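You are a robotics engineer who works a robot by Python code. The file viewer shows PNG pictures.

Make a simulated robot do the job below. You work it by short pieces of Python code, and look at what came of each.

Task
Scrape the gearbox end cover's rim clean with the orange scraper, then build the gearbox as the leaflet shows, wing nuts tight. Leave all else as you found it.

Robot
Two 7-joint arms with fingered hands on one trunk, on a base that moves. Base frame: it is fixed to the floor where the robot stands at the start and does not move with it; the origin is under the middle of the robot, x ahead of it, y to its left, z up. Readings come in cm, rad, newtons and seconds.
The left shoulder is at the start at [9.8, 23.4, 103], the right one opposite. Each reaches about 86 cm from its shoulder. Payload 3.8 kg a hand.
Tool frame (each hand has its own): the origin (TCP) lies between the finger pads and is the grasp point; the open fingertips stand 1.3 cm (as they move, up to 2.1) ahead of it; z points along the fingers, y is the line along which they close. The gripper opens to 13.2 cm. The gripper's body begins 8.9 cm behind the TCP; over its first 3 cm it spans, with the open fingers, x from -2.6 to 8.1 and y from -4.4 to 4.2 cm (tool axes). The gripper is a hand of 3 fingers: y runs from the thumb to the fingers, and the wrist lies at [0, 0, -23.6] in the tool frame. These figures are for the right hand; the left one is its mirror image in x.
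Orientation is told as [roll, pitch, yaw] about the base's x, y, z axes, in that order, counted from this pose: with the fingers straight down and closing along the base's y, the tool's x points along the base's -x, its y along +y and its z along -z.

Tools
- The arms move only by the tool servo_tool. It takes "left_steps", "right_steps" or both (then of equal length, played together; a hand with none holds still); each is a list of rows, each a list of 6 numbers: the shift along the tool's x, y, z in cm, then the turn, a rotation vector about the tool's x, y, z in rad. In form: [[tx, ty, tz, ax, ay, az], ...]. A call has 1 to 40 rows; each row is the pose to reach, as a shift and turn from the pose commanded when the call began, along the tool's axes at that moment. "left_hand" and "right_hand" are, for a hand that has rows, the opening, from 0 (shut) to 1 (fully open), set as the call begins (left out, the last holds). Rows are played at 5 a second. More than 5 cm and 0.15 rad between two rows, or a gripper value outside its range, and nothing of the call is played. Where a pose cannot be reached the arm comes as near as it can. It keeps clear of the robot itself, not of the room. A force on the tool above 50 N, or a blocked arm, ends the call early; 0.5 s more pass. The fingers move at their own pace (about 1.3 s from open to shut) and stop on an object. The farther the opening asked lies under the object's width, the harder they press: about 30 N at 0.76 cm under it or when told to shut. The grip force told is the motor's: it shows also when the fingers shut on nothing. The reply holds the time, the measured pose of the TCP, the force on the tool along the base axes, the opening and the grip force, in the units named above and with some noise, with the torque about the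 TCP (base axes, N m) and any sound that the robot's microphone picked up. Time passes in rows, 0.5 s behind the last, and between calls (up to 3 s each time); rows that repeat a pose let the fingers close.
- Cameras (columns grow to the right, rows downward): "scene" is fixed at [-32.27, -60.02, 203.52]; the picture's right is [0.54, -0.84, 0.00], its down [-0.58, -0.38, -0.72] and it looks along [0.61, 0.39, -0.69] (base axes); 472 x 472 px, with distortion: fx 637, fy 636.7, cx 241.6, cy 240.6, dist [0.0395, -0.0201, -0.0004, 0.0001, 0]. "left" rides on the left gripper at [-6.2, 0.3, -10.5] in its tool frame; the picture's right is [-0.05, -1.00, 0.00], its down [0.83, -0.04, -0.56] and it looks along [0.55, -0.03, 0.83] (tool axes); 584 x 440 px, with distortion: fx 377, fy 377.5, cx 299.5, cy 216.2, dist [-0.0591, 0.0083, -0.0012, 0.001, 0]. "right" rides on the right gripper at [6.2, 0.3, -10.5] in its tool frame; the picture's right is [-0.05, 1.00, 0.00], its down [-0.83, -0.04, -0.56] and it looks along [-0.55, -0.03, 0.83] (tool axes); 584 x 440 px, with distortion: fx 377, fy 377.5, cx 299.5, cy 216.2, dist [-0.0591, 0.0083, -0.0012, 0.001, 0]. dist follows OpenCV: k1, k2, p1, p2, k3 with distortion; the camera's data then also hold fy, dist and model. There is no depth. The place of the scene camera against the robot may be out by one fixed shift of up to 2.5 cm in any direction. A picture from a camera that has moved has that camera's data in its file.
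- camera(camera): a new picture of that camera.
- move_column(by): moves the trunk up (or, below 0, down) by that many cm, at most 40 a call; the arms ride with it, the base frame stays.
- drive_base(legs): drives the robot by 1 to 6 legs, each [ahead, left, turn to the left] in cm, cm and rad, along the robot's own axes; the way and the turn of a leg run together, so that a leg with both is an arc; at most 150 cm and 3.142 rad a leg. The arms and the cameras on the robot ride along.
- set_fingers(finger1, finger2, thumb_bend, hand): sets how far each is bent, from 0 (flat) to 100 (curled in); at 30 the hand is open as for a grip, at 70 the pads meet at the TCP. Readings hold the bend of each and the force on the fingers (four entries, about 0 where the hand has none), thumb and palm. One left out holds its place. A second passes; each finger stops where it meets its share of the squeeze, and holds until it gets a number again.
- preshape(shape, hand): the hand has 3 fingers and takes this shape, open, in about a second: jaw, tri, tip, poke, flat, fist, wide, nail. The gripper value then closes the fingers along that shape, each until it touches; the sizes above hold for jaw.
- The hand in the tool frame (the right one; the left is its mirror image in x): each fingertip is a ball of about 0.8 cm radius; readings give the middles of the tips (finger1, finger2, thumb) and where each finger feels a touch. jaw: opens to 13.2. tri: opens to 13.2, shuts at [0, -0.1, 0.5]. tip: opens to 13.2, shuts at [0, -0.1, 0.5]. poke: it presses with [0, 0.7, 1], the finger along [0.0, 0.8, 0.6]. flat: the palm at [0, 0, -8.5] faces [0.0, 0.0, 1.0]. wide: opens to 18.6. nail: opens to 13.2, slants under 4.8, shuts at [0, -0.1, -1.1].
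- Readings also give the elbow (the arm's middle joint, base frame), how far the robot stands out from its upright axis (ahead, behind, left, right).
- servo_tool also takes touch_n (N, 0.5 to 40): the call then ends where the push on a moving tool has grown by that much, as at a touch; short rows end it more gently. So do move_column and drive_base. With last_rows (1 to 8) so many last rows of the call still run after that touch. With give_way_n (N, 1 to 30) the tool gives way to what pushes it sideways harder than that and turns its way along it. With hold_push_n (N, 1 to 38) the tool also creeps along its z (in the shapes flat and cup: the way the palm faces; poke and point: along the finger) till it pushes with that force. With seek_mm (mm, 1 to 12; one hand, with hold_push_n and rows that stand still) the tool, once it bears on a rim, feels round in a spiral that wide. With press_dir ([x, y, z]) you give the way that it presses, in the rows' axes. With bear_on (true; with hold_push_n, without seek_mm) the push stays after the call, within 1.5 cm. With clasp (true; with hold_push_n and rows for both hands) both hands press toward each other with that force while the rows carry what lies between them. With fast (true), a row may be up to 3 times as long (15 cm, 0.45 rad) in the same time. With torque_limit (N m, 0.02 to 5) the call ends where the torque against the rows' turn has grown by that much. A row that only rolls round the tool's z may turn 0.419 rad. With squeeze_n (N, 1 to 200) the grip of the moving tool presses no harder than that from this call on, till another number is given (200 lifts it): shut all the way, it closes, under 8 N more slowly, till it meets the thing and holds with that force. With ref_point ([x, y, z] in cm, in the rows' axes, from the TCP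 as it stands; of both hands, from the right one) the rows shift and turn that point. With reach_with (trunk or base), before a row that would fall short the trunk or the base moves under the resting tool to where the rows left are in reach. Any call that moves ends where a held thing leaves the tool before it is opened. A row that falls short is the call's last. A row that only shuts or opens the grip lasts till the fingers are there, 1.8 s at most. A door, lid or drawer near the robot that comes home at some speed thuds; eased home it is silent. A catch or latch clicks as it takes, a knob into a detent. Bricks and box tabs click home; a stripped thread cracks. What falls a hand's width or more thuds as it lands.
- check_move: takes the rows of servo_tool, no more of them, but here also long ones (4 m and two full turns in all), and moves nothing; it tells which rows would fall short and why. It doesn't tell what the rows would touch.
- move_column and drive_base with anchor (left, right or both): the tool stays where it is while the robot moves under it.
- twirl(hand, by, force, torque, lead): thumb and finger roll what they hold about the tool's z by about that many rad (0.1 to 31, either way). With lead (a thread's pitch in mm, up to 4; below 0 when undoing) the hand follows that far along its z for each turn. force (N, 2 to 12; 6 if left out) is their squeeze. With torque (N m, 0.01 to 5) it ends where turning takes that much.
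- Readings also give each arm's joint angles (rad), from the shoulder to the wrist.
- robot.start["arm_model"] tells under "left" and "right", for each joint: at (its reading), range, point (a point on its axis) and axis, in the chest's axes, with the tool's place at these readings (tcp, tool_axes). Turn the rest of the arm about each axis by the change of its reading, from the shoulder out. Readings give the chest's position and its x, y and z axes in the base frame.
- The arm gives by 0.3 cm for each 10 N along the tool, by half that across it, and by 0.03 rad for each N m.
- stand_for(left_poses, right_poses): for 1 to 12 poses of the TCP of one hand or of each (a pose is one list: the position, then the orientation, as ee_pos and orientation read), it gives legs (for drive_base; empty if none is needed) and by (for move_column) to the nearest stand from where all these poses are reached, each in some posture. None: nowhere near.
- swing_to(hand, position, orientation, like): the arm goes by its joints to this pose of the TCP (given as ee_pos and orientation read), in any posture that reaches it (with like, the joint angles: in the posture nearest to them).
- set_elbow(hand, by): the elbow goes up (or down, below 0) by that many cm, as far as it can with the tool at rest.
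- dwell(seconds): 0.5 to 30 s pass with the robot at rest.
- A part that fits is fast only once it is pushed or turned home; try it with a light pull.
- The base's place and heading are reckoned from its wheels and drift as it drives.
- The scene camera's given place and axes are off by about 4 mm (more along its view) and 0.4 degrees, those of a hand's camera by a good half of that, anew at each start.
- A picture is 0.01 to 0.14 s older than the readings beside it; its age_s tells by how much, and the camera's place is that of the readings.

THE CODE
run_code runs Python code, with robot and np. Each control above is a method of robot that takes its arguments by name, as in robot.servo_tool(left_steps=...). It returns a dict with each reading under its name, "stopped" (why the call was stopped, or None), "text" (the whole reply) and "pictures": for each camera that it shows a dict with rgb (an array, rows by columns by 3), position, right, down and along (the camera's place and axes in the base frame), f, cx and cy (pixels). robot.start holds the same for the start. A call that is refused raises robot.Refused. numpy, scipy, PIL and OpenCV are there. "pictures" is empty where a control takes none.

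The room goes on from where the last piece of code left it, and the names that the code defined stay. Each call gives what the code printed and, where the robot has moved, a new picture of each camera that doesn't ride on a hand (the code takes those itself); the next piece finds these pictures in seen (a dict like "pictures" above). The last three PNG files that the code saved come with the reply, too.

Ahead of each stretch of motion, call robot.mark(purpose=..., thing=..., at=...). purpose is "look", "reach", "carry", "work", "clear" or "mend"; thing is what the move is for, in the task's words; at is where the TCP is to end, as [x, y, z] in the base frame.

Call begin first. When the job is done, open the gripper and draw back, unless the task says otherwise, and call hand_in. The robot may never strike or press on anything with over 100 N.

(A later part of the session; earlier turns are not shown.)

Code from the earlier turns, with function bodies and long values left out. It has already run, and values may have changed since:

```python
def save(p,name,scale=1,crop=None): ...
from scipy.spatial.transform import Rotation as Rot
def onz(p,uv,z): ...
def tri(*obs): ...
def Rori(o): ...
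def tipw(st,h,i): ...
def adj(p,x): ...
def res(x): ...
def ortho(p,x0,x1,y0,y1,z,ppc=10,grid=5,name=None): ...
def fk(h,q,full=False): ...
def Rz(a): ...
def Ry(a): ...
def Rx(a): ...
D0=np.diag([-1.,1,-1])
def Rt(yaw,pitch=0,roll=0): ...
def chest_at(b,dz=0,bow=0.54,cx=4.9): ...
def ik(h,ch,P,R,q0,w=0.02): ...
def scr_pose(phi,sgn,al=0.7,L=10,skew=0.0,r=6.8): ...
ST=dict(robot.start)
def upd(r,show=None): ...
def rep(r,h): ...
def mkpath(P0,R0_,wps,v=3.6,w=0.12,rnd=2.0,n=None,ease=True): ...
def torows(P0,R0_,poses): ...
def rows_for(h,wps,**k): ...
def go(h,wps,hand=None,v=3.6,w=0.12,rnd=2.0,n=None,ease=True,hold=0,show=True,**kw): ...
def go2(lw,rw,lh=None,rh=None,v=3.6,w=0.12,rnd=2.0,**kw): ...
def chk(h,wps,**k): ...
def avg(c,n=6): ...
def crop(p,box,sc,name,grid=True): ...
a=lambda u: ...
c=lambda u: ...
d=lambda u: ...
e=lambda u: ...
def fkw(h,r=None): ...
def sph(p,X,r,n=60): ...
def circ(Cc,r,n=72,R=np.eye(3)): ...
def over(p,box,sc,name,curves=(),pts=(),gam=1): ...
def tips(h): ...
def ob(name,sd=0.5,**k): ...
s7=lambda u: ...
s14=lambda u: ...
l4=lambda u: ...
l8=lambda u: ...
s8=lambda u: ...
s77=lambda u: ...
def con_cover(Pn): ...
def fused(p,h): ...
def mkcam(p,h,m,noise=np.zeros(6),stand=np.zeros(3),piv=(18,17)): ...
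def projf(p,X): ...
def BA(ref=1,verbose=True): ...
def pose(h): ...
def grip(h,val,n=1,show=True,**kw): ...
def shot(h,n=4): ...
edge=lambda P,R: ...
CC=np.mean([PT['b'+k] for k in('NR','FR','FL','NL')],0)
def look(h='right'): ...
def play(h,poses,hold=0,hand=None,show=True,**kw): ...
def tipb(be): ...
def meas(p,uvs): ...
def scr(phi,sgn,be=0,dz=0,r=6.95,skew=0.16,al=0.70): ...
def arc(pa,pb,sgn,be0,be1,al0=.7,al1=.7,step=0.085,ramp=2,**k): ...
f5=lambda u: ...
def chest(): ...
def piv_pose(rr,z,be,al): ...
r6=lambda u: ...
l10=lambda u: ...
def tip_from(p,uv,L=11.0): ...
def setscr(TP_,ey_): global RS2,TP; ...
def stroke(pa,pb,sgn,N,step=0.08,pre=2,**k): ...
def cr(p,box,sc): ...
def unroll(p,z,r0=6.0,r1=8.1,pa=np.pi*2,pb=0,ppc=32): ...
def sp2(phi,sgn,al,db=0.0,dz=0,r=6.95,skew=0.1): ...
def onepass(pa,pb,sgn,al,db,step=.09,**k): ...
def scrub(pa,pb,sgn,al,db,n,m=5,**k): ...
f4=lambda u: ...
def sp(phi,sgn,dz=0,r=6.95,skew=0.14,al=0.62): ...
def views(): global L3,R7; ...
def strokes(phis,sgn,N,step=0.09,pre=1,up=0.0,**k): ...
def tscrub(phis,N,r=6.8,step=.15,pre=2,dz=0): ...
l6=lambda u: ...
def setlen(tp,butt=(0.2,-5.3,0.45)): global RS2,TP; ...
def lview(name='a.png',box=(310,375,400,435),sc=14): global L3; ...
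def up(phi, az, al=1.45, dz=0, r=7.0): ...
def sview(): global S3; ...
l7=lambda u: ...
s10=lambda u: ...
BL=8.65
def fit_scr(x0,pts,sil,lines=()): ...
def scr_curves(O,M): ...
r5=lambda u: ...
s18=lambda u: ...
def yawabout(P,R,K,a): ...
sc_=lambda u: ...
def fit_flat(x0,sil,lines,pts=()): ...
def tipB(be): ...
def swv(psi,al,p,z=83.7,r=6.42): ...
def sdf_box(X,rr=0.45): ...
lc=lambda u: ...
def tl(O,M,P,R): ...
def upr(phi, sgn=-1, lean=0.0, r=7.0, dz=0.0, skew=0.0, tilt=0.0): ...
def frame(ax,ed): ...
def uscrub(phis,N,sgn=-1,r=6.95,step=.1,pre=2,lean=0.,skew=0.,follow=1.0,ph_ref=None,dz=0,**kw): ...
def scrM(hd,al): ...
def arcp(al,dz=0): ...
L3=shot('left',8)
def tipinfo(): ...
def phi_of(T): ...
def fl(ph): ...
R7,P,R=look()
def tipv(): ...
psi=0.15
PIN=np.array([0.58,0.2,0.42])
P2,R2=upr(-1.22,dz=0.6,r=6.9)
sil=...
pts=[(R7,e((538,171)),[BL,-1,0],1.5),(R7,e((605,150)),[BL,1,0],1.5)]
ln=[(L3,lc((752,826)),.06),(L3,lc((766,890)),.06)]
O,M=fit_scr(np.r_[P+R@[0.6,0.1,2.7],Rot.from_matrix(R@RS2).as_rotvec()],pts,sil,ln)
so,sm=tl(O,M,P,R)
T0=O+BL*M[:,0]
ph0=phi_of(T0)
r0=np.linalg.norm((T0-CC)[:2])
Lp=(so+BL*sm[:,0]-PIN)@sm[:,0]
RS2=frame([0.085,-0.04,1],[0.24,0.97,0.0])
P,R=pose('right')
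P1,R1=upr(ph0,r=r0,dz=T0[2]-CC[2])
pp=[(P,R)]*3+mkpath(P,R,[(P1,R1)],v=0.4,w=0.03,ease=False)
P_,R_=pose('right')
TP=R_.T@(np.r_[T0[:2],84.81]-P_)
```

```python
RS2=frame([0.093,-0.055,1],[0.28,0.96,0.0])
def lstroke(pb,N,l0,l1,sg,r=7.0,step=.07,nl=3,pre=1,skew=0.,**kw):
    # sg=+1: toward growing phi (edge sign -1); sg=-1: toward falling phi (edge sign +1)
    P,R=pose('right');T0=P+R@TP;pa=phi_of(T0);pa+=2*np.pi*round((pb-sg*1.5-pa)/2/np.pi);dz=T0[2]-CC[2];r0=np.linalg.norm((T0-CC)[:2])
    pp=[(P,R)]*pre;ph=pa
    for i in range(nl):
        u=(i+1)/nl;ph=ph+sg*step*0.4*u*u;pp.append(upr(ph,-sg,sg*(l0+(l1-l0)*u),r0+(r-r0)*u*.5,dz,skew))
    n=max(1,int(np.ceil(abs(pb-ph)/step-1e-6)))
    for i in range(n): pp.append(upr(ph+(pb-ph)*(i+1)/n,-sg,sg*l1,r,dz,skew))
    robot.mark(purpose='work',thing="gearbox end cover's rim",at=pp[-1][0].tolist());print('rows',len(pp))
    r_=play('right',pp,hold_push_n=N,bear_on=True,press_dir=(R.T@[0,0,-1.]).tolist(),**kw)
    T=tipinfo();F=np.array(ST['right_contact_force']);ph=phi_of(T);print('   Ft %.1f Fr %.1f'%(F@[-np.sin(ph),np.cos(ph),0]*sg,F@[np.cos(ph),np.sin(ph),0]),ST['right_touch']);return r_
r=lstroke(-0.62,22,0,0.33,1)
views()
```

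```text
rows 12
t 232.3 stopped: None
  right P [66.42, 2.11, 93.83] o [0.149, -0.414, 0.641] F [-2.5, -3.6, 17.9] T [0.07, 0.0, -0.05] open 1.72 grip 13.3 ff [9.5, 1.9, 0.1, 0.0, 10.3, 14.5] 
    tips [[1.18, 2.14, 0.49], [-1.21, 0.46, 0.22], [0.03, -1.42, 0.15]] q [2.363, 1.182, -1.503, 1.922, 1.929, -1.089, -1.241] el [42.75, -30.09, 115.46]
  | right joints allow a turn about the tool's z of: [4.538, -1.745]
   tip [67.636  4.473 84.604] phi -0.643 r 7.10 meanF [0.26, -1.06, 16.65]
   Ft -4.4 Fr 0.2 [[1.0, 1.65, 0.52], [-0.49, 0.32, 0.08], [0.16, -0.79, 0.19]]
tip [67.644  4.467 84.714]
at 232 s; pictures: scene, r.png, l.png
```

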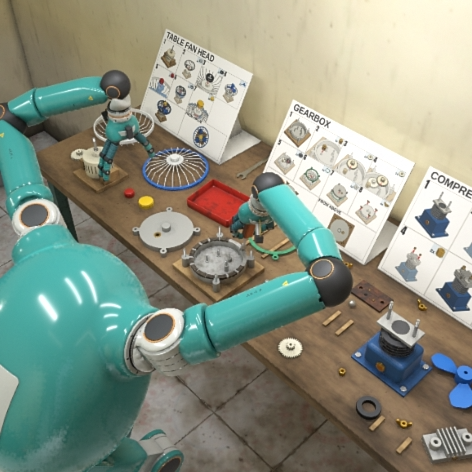

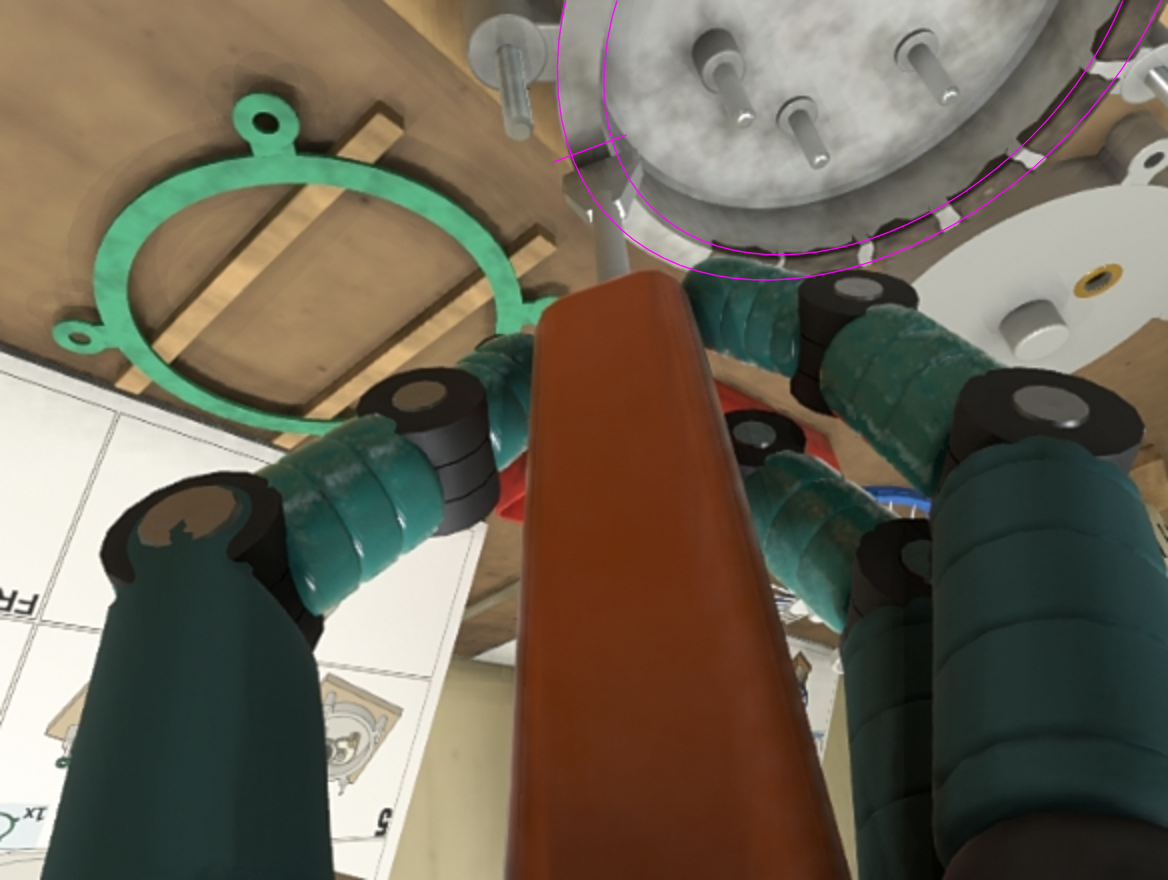

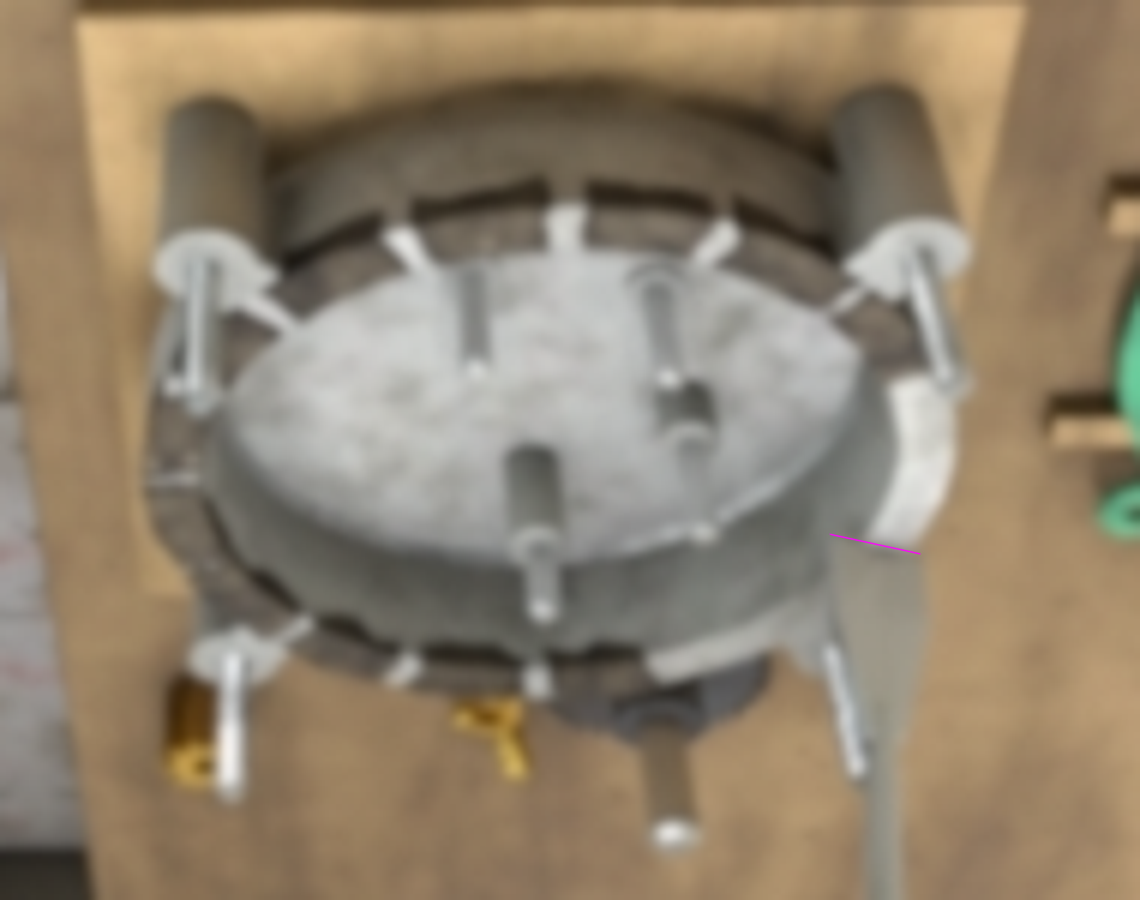

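```python
P,R=pose('right')
TP=np.array([1.45,-0.12,9.35])
P1,R1=upr(3.33,1,-0.12,7.0,1.9);P2,R2=upr(3.33,1,-0.12,7.0,0.5)
wp=[(P+[0,0,2.0],R),(P1,R1),(P2,R2)]
rows=torows(P,R,[(P2,R2)]+[upr(ph,1,-0.3,7.0,0) for ph in np.arange(3.2,0.0,-0.2)])
print(robot.check_move(right_steps=rows)['text'][:600])
robot.mark(purpose='carry',thing='orange scraper',at=P2.tolist())
r=go('right',wp,v=2.4,w=0.11,rnd=0.7)
print(ST['right_touch']);views()
```

```text
every row is in reach
right fingertips at the last pose, as now bent (base frame): [[70.1, 13.2, 92.4], [68.2, 11.2, 93.4], [66.4, 12.4, 92.7]]
t 234.8 stopped: None
  right P [55.68, 6.93, 94.38] o [0.094, -0.206, 1.475] F [-0.1, -3.0, 10.5] T [-0.05, 0.06, 0.0] open 1.69 grip 13.0 ff [9.2, 1.2, 0.1, 0.0, 9.1, 9.6] 
    tips [[1.23, 2.13, 0.63], [-1.21, 0.46, 0.22], [0.03, -1.42, 0.15]] q [2.4, 1.016, -1.386, 1.991, 2.115, -1.379, -1.796] el [45.97, -25.66, 116.33]
  | right joints allow a turn about the tool's z of: [5.061, -1.396]
[[1.04, 1.62, 0.69], [-0.44, 0.33, 0.12], [0.21, -0.82, 0.36]]
tip [54.971  7.429 84.969]
at 235 s; pictures: scene, r.png, l.png
```

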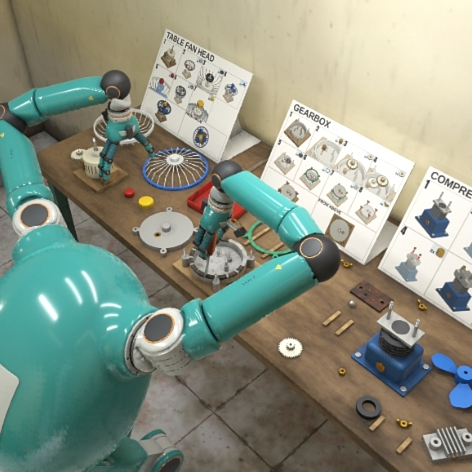

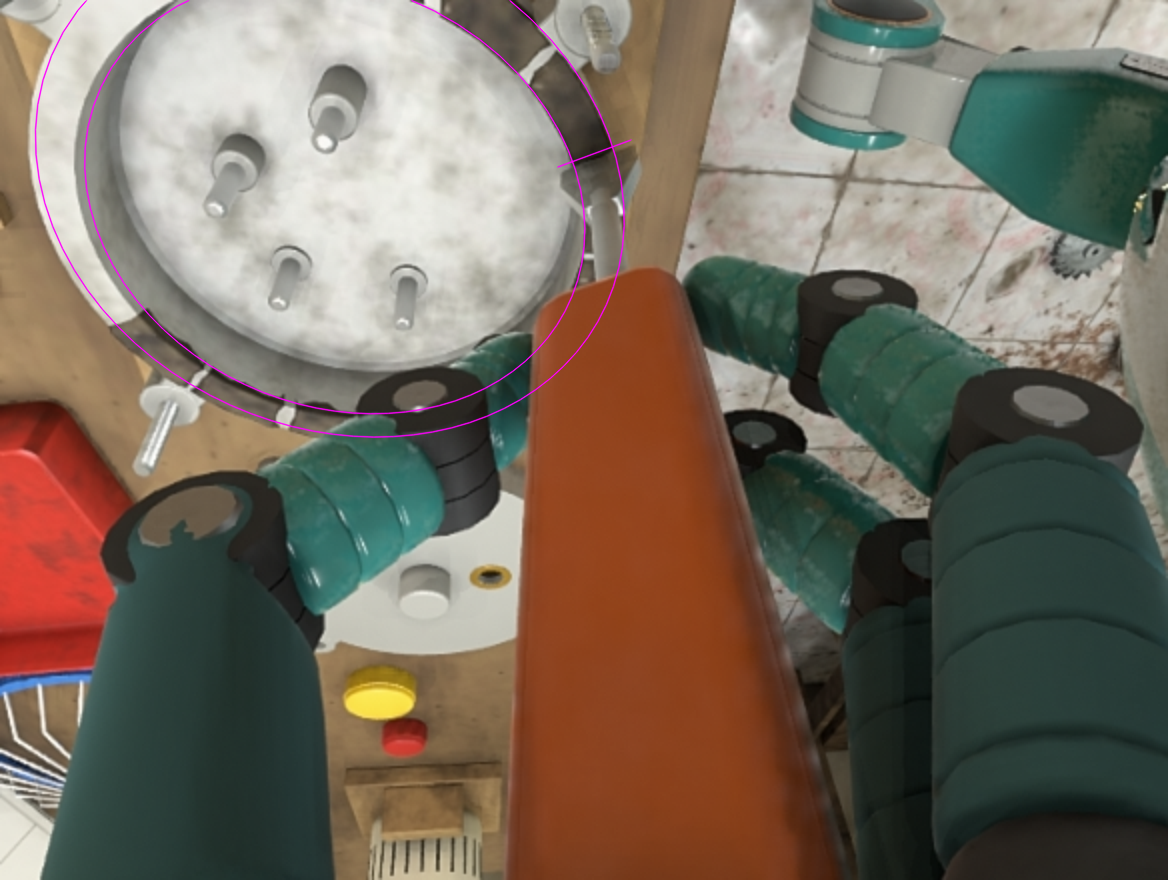

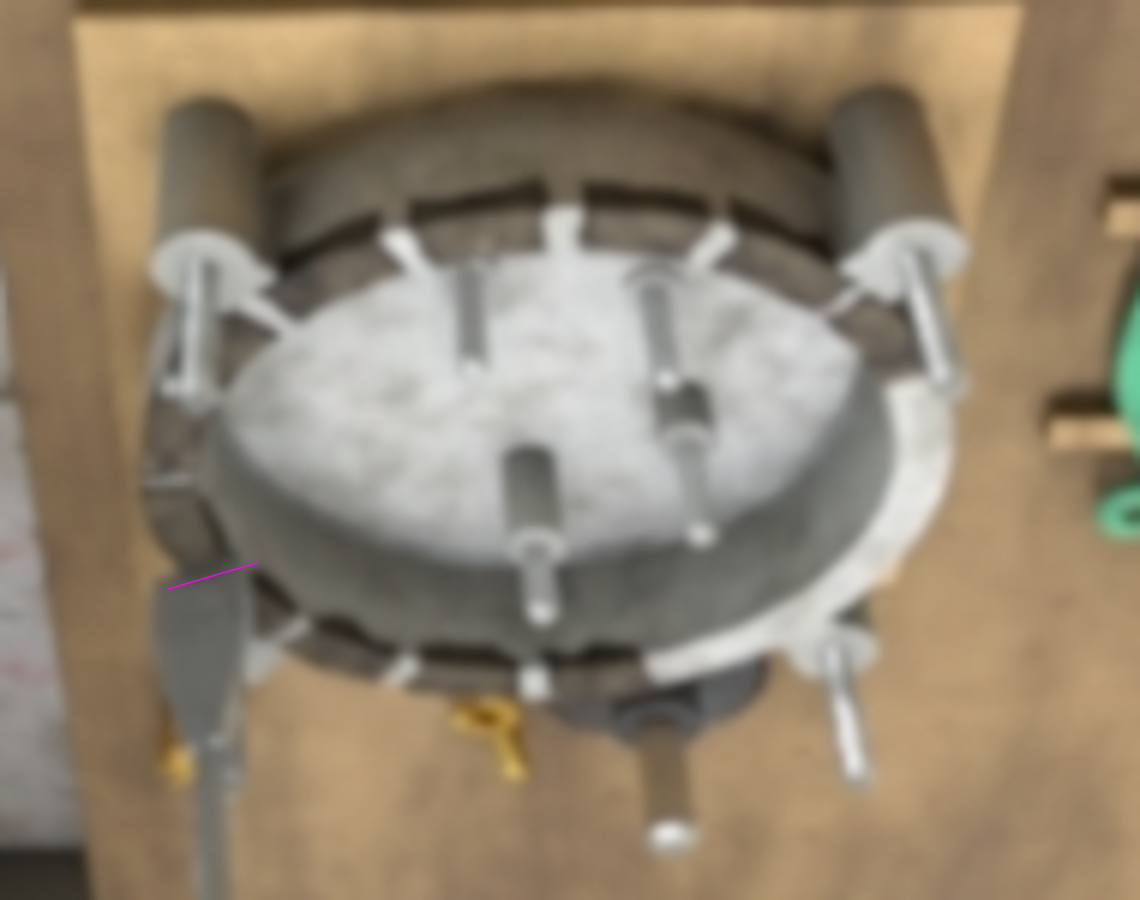

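```python
r=lstroke(1.72,22,0.12,0.30,-1,r=6.9,step=.08,nl=2,pre=3)
views()
```

```text
rows 25
t 240.2 stopped: None
  right P [58.53, 14.92, 93.83] o [0.147, -0.381, -0.164] F [-4.7, -1.1, 17.1] T [0.07, -0.09, 0.05] open 1.69 grip 12.6 ff [9.7, 4.0, 0.0, 0.0, 9.3, 17.9] 
    tips [[1.2, 2.17, 0.65], [-1.22, 0.64, 0.23], [0.04, -1.26, 0.25]] q [2.635, 0.744, -1.522, 2.114, 1.655, -1.251, 0.297] el [48.01, -16.32, 122.27]
  | right joints allow a turn about the tool's z of: [2.793, -3.316]
   tip [60.75  15.833 84.69 ] phi 1.738 r 7.20 meanF [0.26, -1.06, 16.65]
   Ft -4.8 Fr -0.3 [[1.01, 1.71, 0.6], [-0.61, 0.39, 0.14], [0.21, -0.69, 0.2]]
tip [60.667 15.889 84.774]
at 240 s; pictures: scene, r.png, l.png
```

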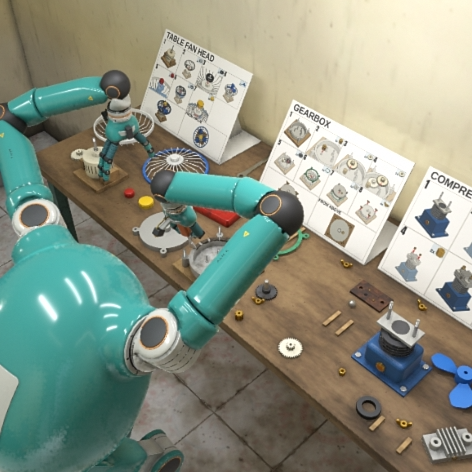

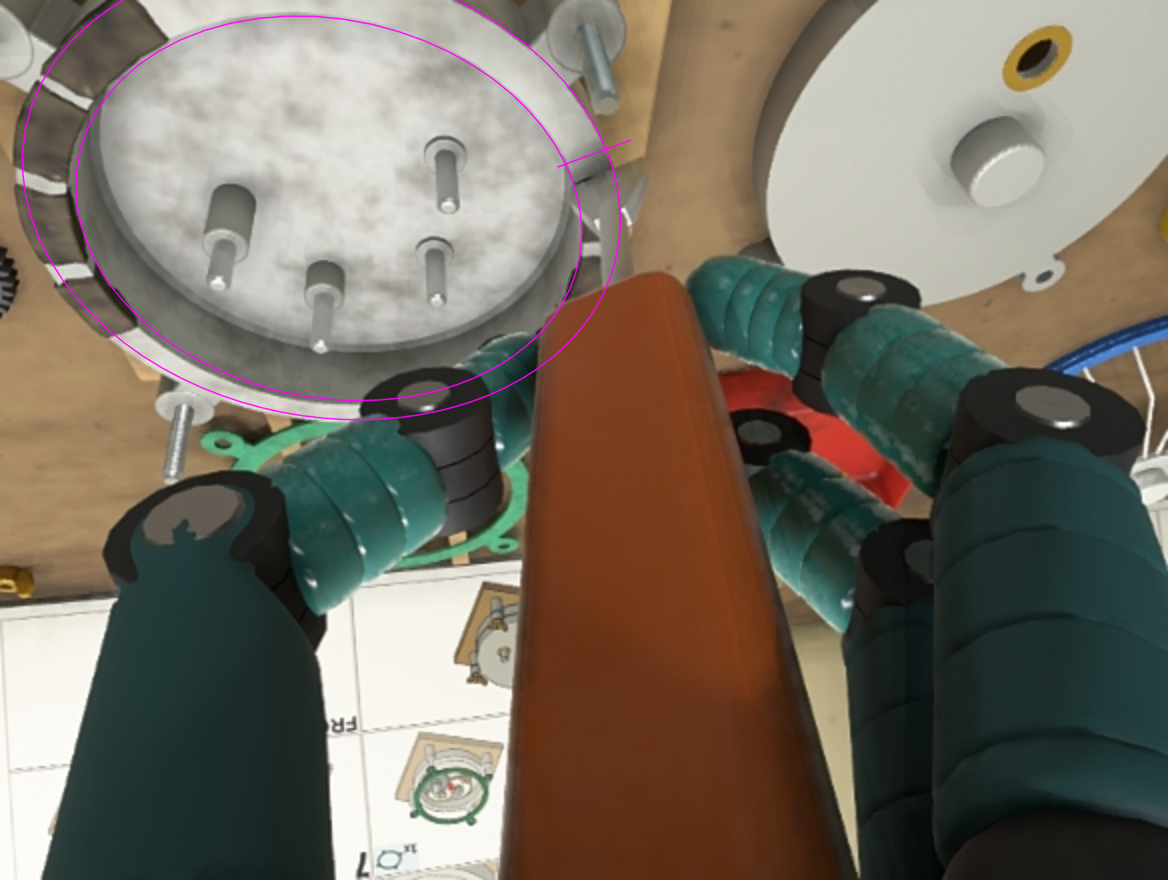

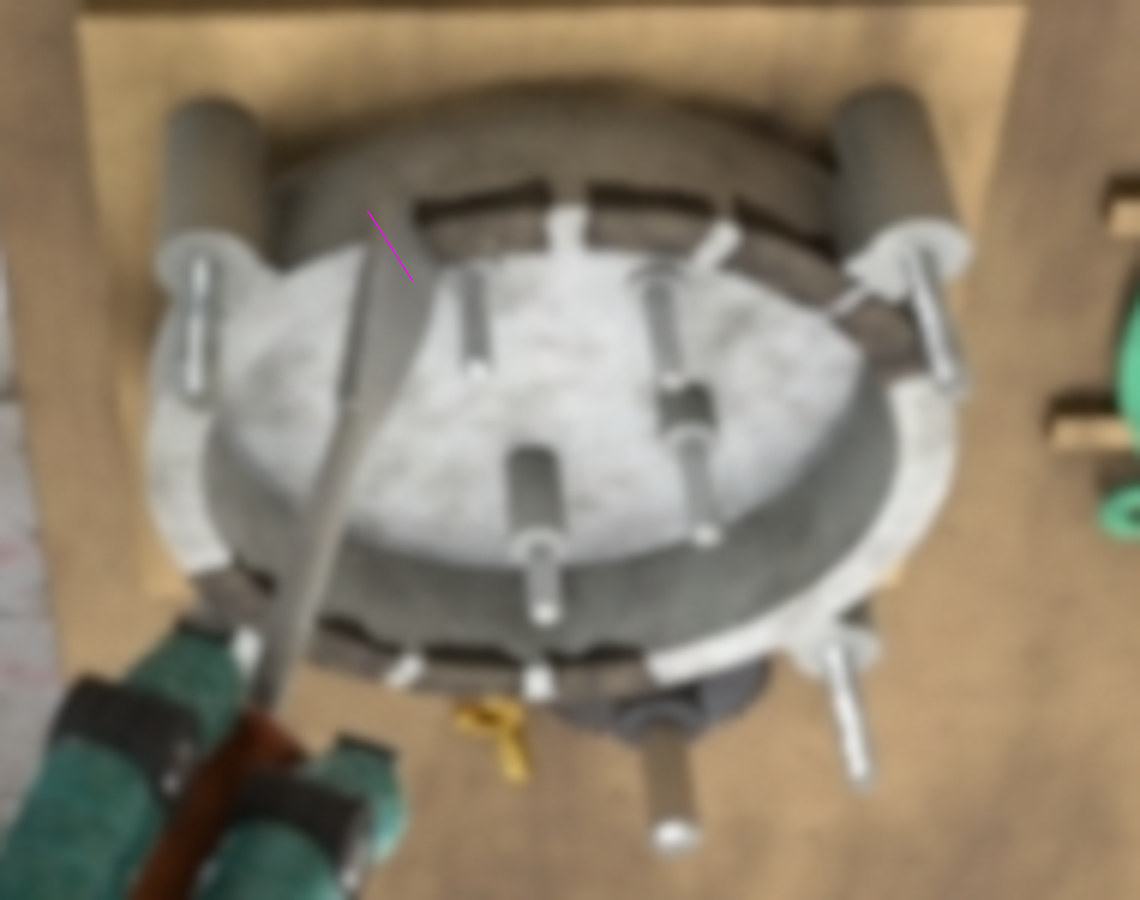

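```python
def retip(p,uv1,uv2,pin):
    global TP,RS2
    P,R=p['toolc'];A_=onz(p,e(uv1),84.85);B_=onz(p,e(uv2),84.85);T=(A_+B_)/2
    TP=R.T@(T-P);RS2=frame(TP-np.array(pin),R.T@(B_-A_));print('TP',TP,'axis',RS2[:,0],'edge',RS2[:,1],'len',np.linalg.norm(B_-A_),'r',np.linalg.norm((T-CC)[:2]),'phi',phi_of(T),'scr axis base',R@RS2[:,0])
crop(R7,(270,60,340,140),12,'a.png')
retip(R7,(570,191),(644,168),(0.61,0.51,0.4))
r=lstroke(0.10,22,0.34,0.27,-1,r=6.85,step=.085,nl=2,pre=0)
views()
```

```text
TP [0.688 0.188 9.622] axis [ 0.008 -0.035  0.999] edge [0.232 0.972 0.032] len 2.039096844081492 r 7.381959796105898 phi 1.6313349311687806 scr axis base [ 0.376  0.052 -0.925]
rows 20
t 244.8 stopped: None
  right P [67.91, 12.05, 94.16] o [0.101, -0.256, -1.71] F [-1.3, 8.8, 24.3] T [0.46, -0.08, 0.16] open 1.66 grip 13.3 ff [10.5, 0.8, 0.1, 0.1, 9.4, 25.7] 
    tips [[1.2, 2.17, 0.65], [-1.2, 0.54, 0.25], [0.04, -1.26, 0.25]] q [2.621, 0.438, -1.686, 1.314, 1.983, -1.63, 1.227] el [50.88, -6.78, 119.75]
  | right joints allow a turn about the tool's z of: [1.92, -4.189]
   tip [68.815 10.073 84.723] phi 0.193 r 7.00 meanF [0.26, -1.06, 16.65]
   Ft -8.9 Fr 0.4 [[1.07, 1.7, 0.6], [-0.43, 0.32, 0.12], [0.27, -0.76, 0.21]]
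tip [68.905 10.1   84.737]
at 245 s; pictures: scene, a.png, r.png, l.png
```

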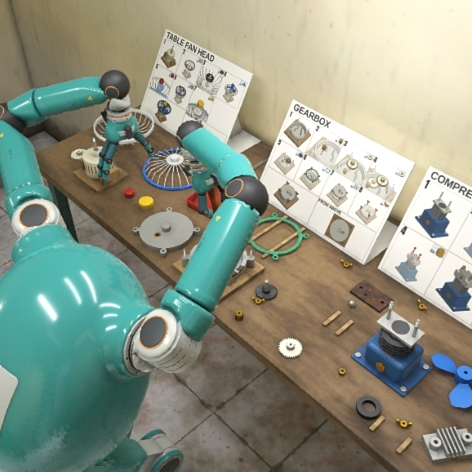

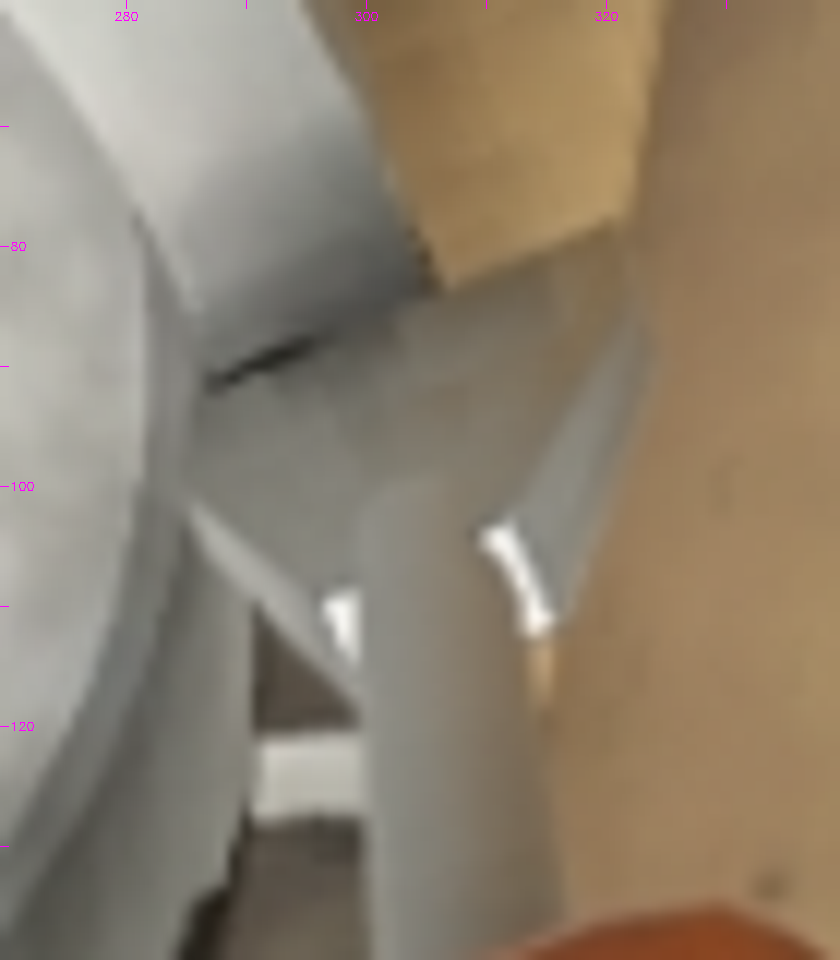

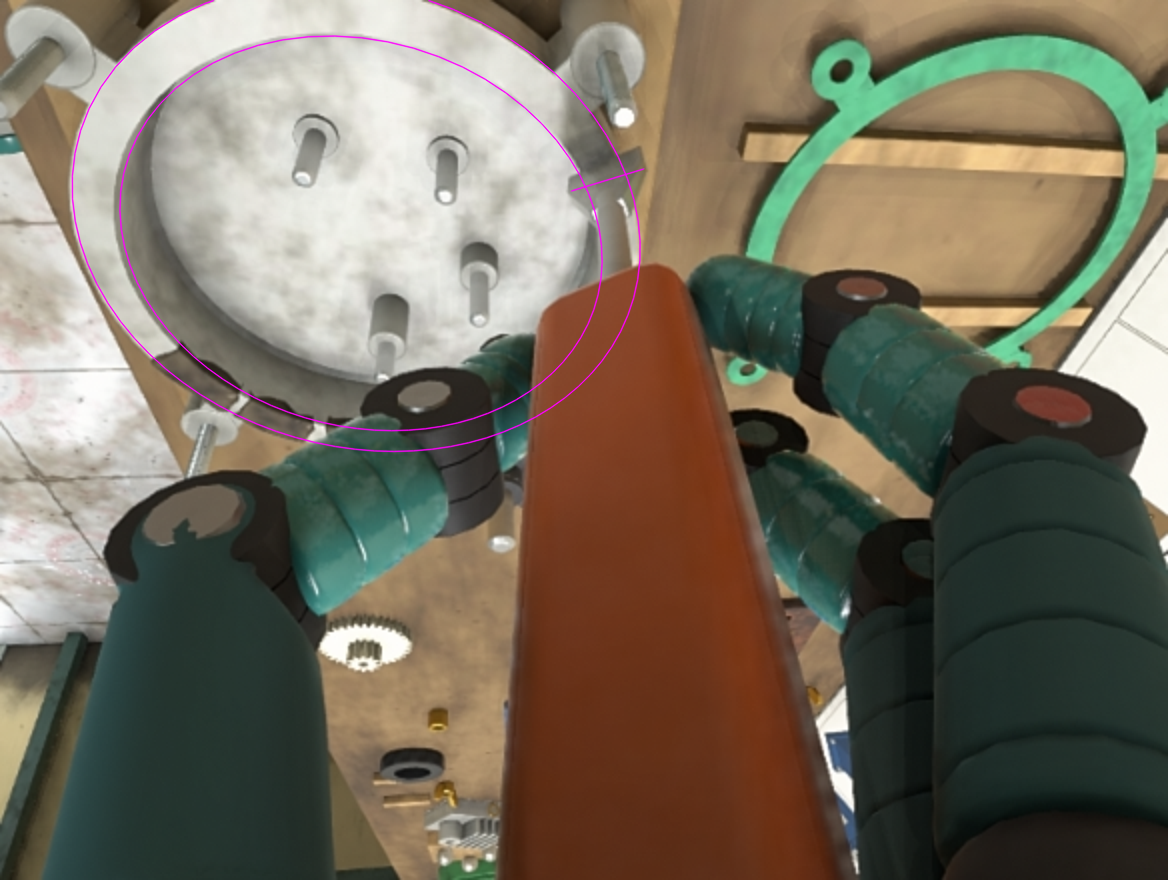

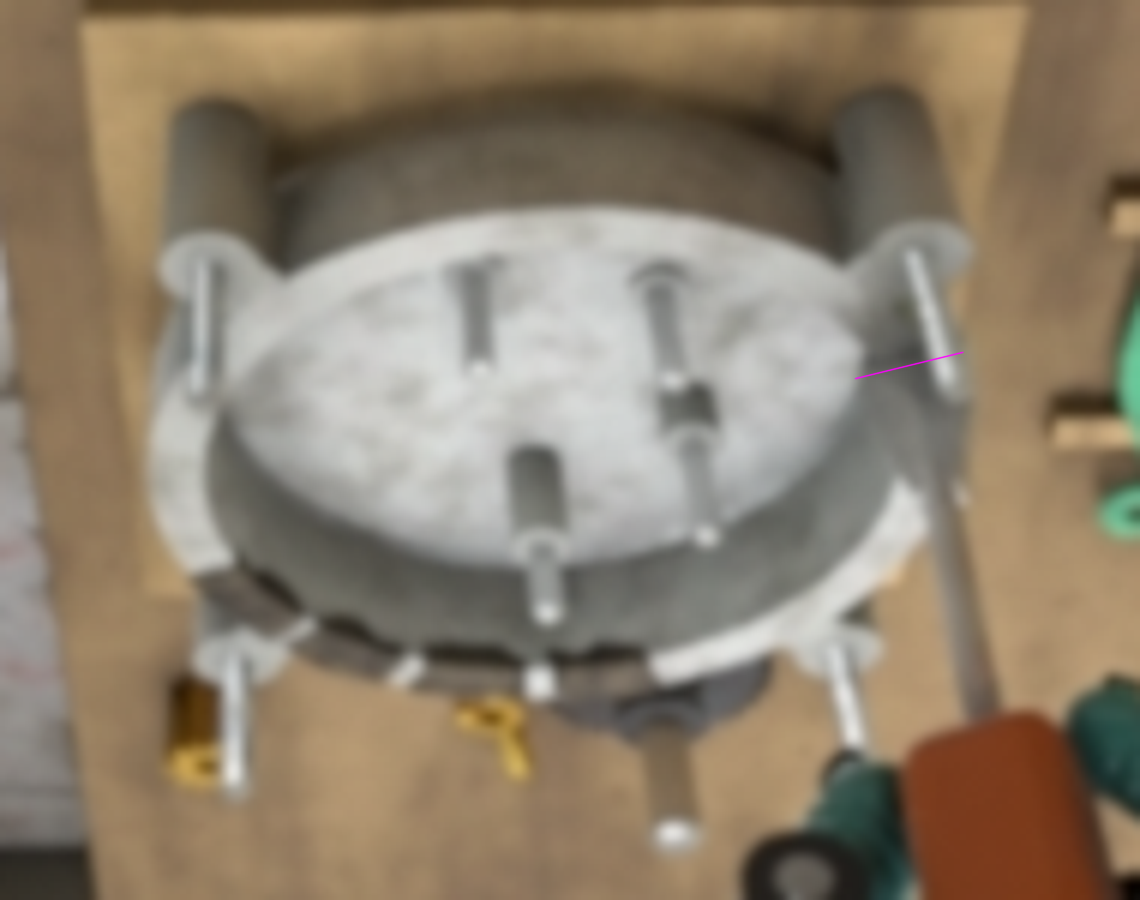

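```python
def cmdpose(h):
    P,R=pose(h);F=R.T@np.array(ST[h+'_contact_force']);Tq=np.array(ST[h+'_torque'])
    return P-R@(F*[.015,.015,.03]),Rot.from_rotvec(-0.03*Tq).as_matrix()@R
def goc(h,wps,hand=None,hold=0,v=3.6,w=0.12,rnd=2.0,show=True,**kw):
    P,R=cmdpose(h);rows=torows(P,R,mkpath(P,R,wps,v=v,w=w,rnd=rnd));rows+=[rows[-1]]*hold;a_={h+'_steps':rows}
    if hand is not None:a_[h+'_hand']=hand
    return upd(robot.servo_tool(**a_,**kw),h if show else None)
TP=np.array([1.1,0.15,9.55]);RS2=frame([0.05,-0.037,1],[0.26,0.965,0.03])
P,R=pose('right')
P1,R1=upr(-3.03,-1,0.1,6.9,1.7);P2,R2=upr(-3.03,-1,0.1,6.9,0.15)
rows=torows(P,R,[(P2,R2)]+[upr(ph,-1,0.3,7.0,0) for ph in np.arange(-2.9,-1.3,0.2)])
print(robot.check_move(right_steps=rows)['text'][:300])
robot.mark(purpose='carry',thing='orange scraper',at=P2.tolist())
r=goc('right',[(P+[0,0,1.8],R),(P1,R1),(P2,R2)],v=2.4,w=0.11,rnd=0.6)
print(ST['right_touch']);views()
```

```text
every row is in reach
right fingertips at the last pose, as now bent (base frame): [[59.7, 2.7, 92.4], [61.5, 0.6, 93.4], [60.1, -1.0, 92.9]]
t 247.0 stopped: None
  right P [54.43, 8.0, 94.36] o [0.058, -0.151, -1.727] F [-0.5, -0.3, 5.4] T [-0.04, -0.03, -0.03] open 1.61 grip 12.6 ff [8.5, 1.3, 0.0, 0.1, 8.6, 8.6] 
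    tips [[1.2, 2.17, 0.65], [-1.2, 0.54, 0.25], [0.04, -1.26, 0.25]] q [2.642, 0.775, -1.546, 1.972, 2.059, -1.522, 1.604] el [47.74, -16.94, 122.1]
  | right joints allow a turn about the tool's z of: [1.571, -4.712]
[[1.07, 1.72, 0.63], [-0.42, 0.31, 0.19], [0.28, -0.75, 0.18]]
tip [55.227  7.623 84.85 ]
at 247 s; pictures: scene, r.png, l.png
```

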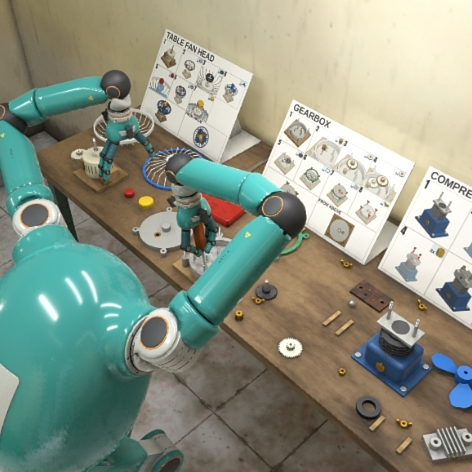

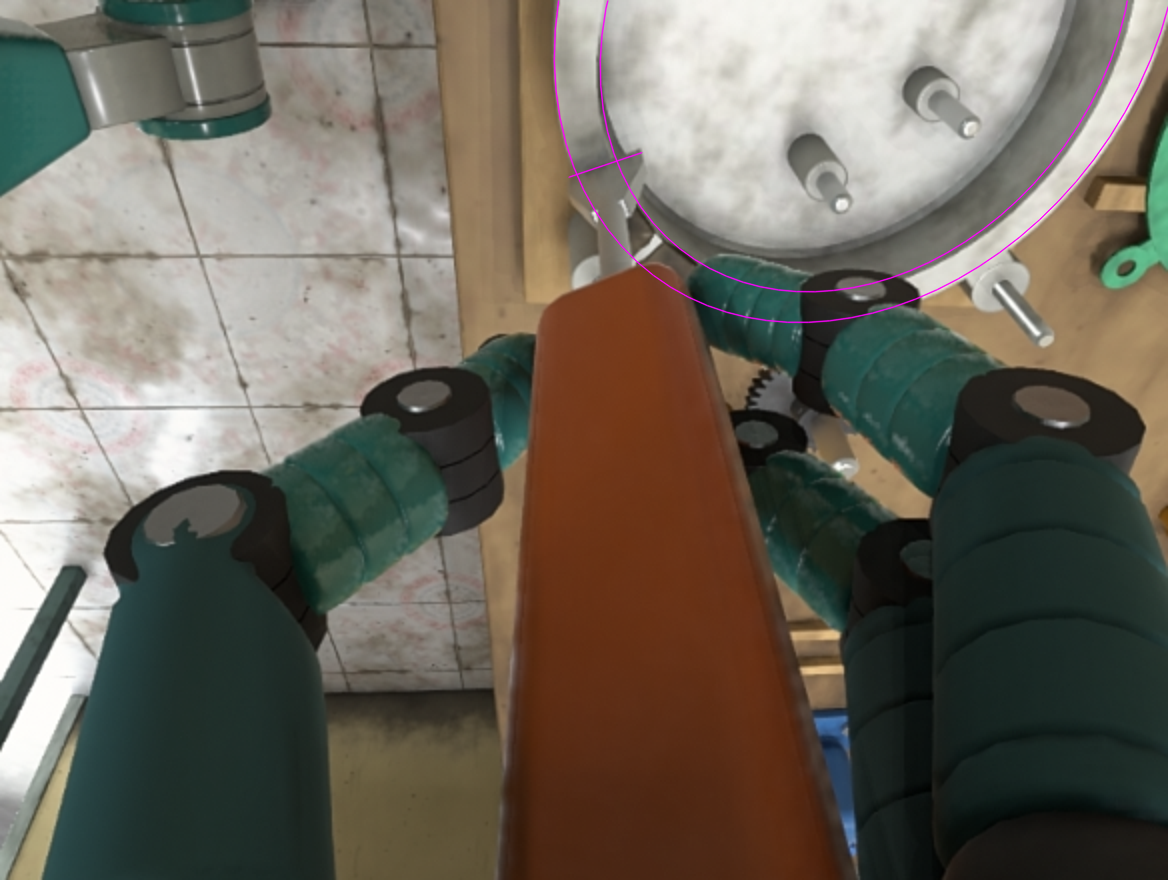

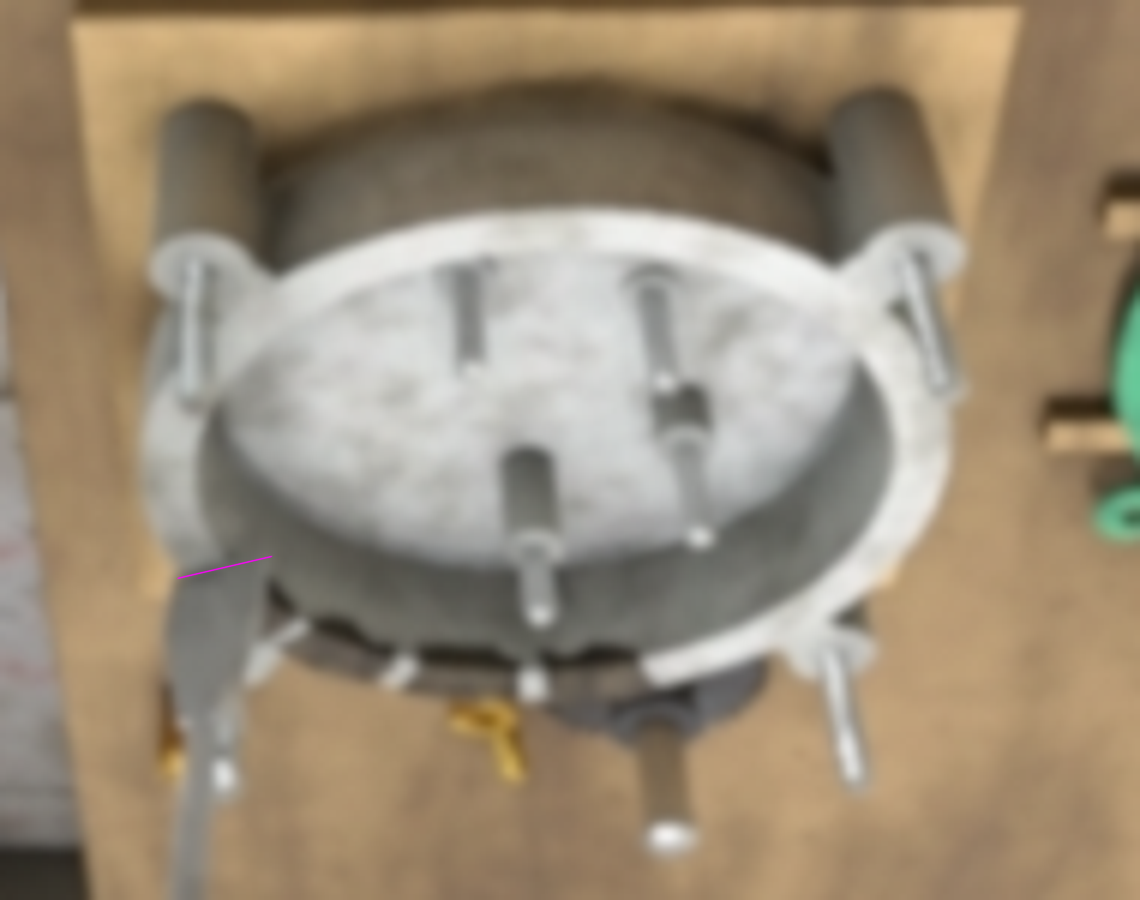

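```python
r=lstroke(-1.42,22,0.10,0.29,1,r=6.95,step=.085,nl=2,pre=3)
views()
```

```text
rows 23
t 252.1 stopped: None
  right P [60.74, 1.18, 93.93] o [0.122, -0.329, -0.132] F [-5.5, -0.9, 17.9] T [-0.03, 0.06, -0.02] open 1.65 grip 13.1 ff [9.4, 1.6, 0.1, 0.0, 9.0, 18.3] 
    tips [[1.2, 2.17, 0.65], [-1.2, 0.54, 0.25], [0.04, -1.26, 0.25]] q [2.382, 1.152, -1.367, 2.194, 1.676, -1.379, -0.091] el [43.11, -28.85, 116.74]
  | right joints allow a turn about the tool's z of: [3.142, -2.793]
   tip [62.904  2.229 84.696] phi -1.425 r 6.57 meanF [0.26, -1.06, 16.65]
   Ft -5.6 Fr 0.1 [[0.99, 1.66, 0.56], [-0.44, 0.27, 0.06], [0.15, -0.65, 0.24]]
tip [62.859  2.262 84.755]
at 252 s; pictures: scene, r.png, l.png
```

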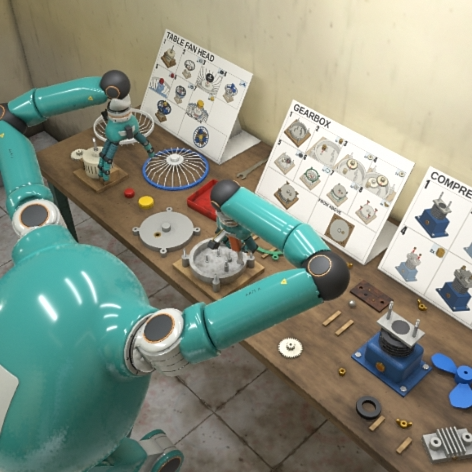

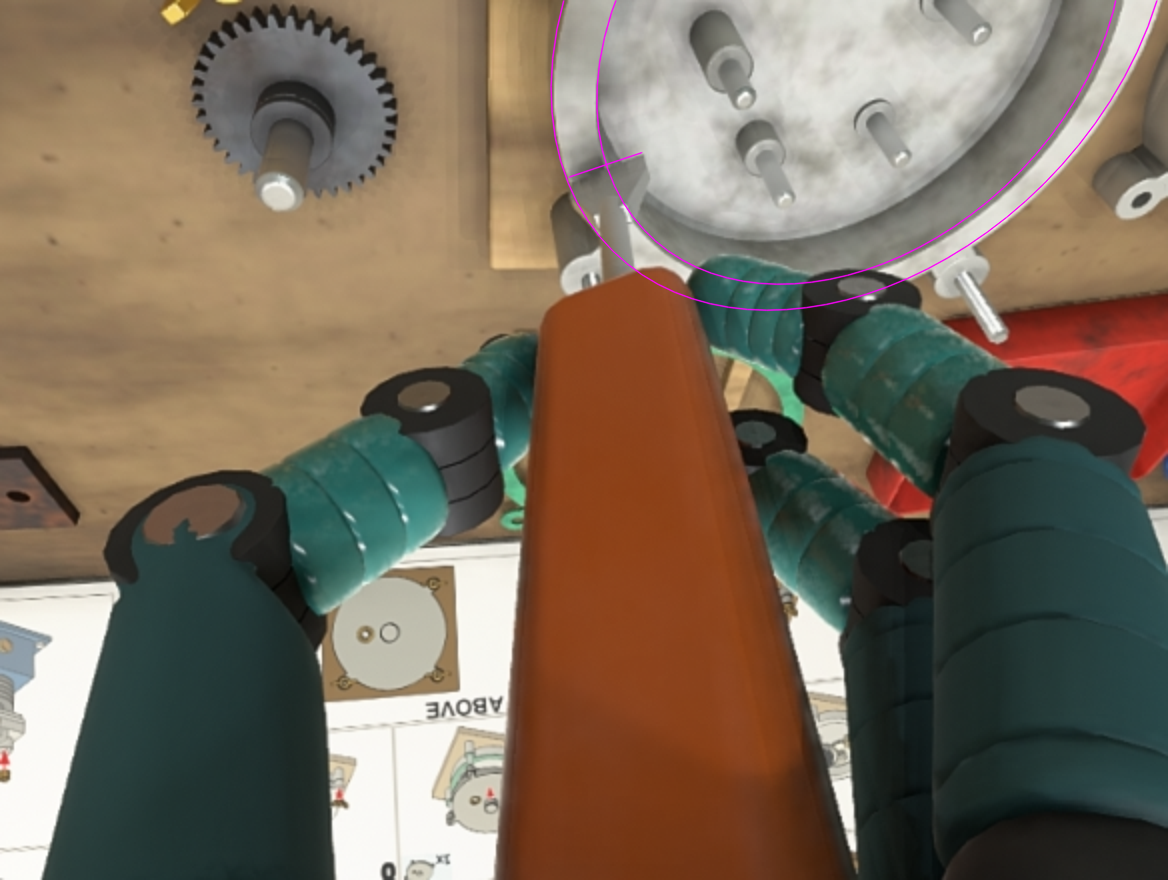

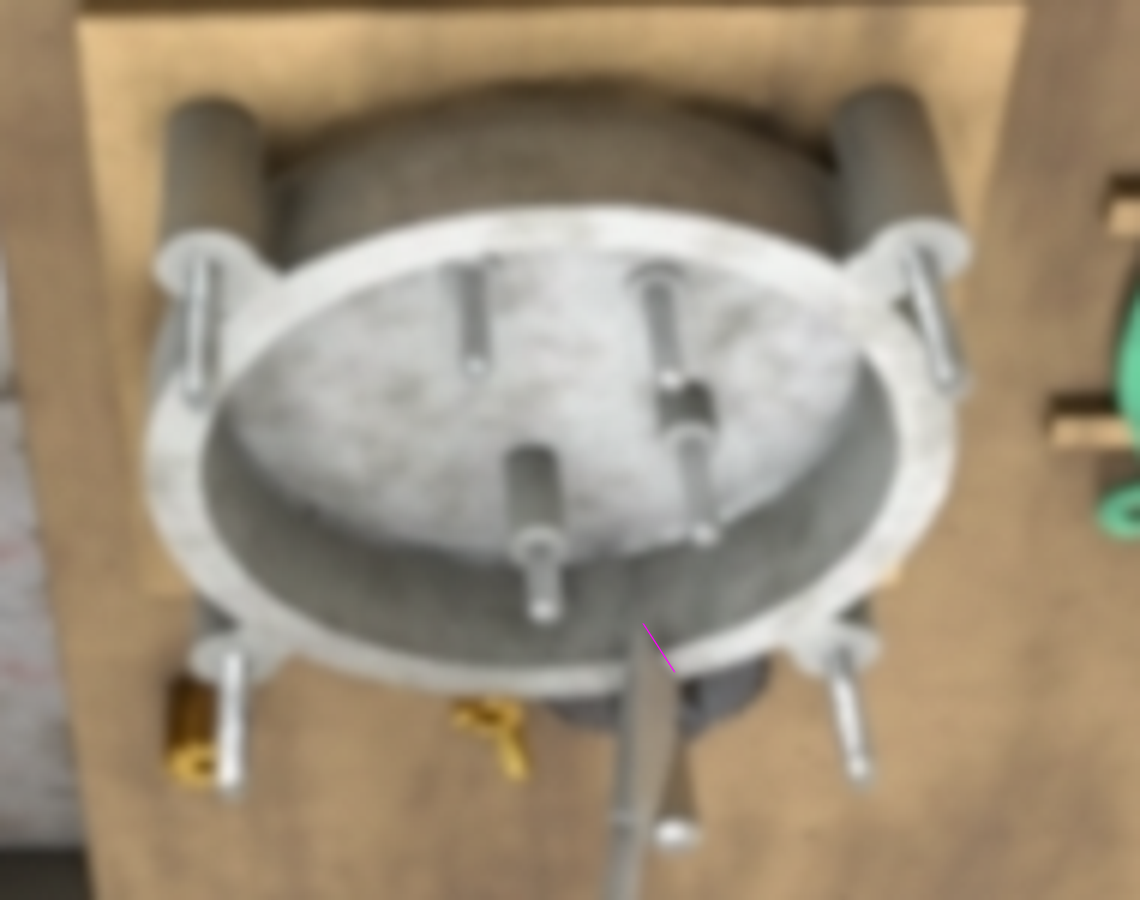

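```python
print(ST['right_bend'])
PIN=np.array([0.58,0.5,0.4]);LL=np.linalg.norm(TP-PIN);RS2=frame(TP-PIN,[0.28,0.96,0.04]);RSa=RS2.copy()
hd=-0.34;TH=np.array([60.2,-14.4,80.0])+8.6*np.array([np.cos(hd),np.sin(hd),0])
al0=1.12;Rh=scrM(hd,al0)@RSa.T;print(Rot.from_matrix(Rh@D0.T).as_euler('xyz'),LL)
def arcp(al,dz=0): return TH+[0,0,dz]-LL*scrM(hd,al)[:,0]-Rh@PIN,Rh
P,R=pose('right')
wp=[(P+[0,0,2.5],R),(arcp(al0,6.5)[0]+[-1.5,8,0],Rh),arcp(al0,3.0),arcp(al0,0.4)]
robot.mark(purpose='carry',thing='orange scraper',at=arcp(0.17)[0].tolist())
r=goc('right',wp,v=2.8,w=0.09,rnd=1.0)
pp=[arcp(al,-0.1) for al in np.linspace(al0,0.18,10)]
r=play('right',pp,touch_n=14)
print(ST['right_touch'],ST['right_bend']);R7,P,R=look();save(R7,'r.png',2)
L3=shot('left',8);save(L3,'l.png',6,(250,290,440,440))
```

```text
[61.0, 72.0, 66.0]
[ 0.176 -0.488 -0.661] 9.171444815294917
t 255.2 stopped: None
  right P [64.67, -16.76, 89.08] o [0.165, -0.49, -0.65] F [-0.4, -0.6, -1.4] T [-0.01, -0.01, 0.02] open 1.61 grip 13.0 ff [8.2, 1.3, 0.1, 0.0, 8.2, 5.4] 
    tips [[1.2, 2.17, 0.65], [-1.2, 0.54, 0.25], [0.04, -1.26, 0.25]] q [2.238, 1.503, -1.525, 2.248, 1.312, -1.314, 0.113] el [34.77, -36.37, 112.71]
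  | right joints allow a turn about the tool's z of: [2.793, -3.142]
t 259.3 stopped: None
  right P [59.76, -15.02, 82.04] o [0.181, -0.487, -0.667] F [0.1, -0.4, 2.3] T [0.06, 0.0, 0.0] open 1.54 grip 13.3 ff [9.1, 0.1, 0.0, 0.0, 9.5, 0.1] 
    tips [[1.22, 2.12, 0.61], [-1.2, 0.54, 0.25], [-0.02, -1.37, 0.22]] q [2.077, 1.504, -1.595, 2.456, 1.054, -1.276, 0.368] el [34.3, -36.98, 110.65]
  | right joints allow a turn about the tool's z of: [2.618, -3.491]
[[1.07, 1.56, 0.59], None, [0.26, -0.74, 0.34]] [62.0, 72.0, 66.0]
at 259 s; pictures: scene, r.png, l.png
```

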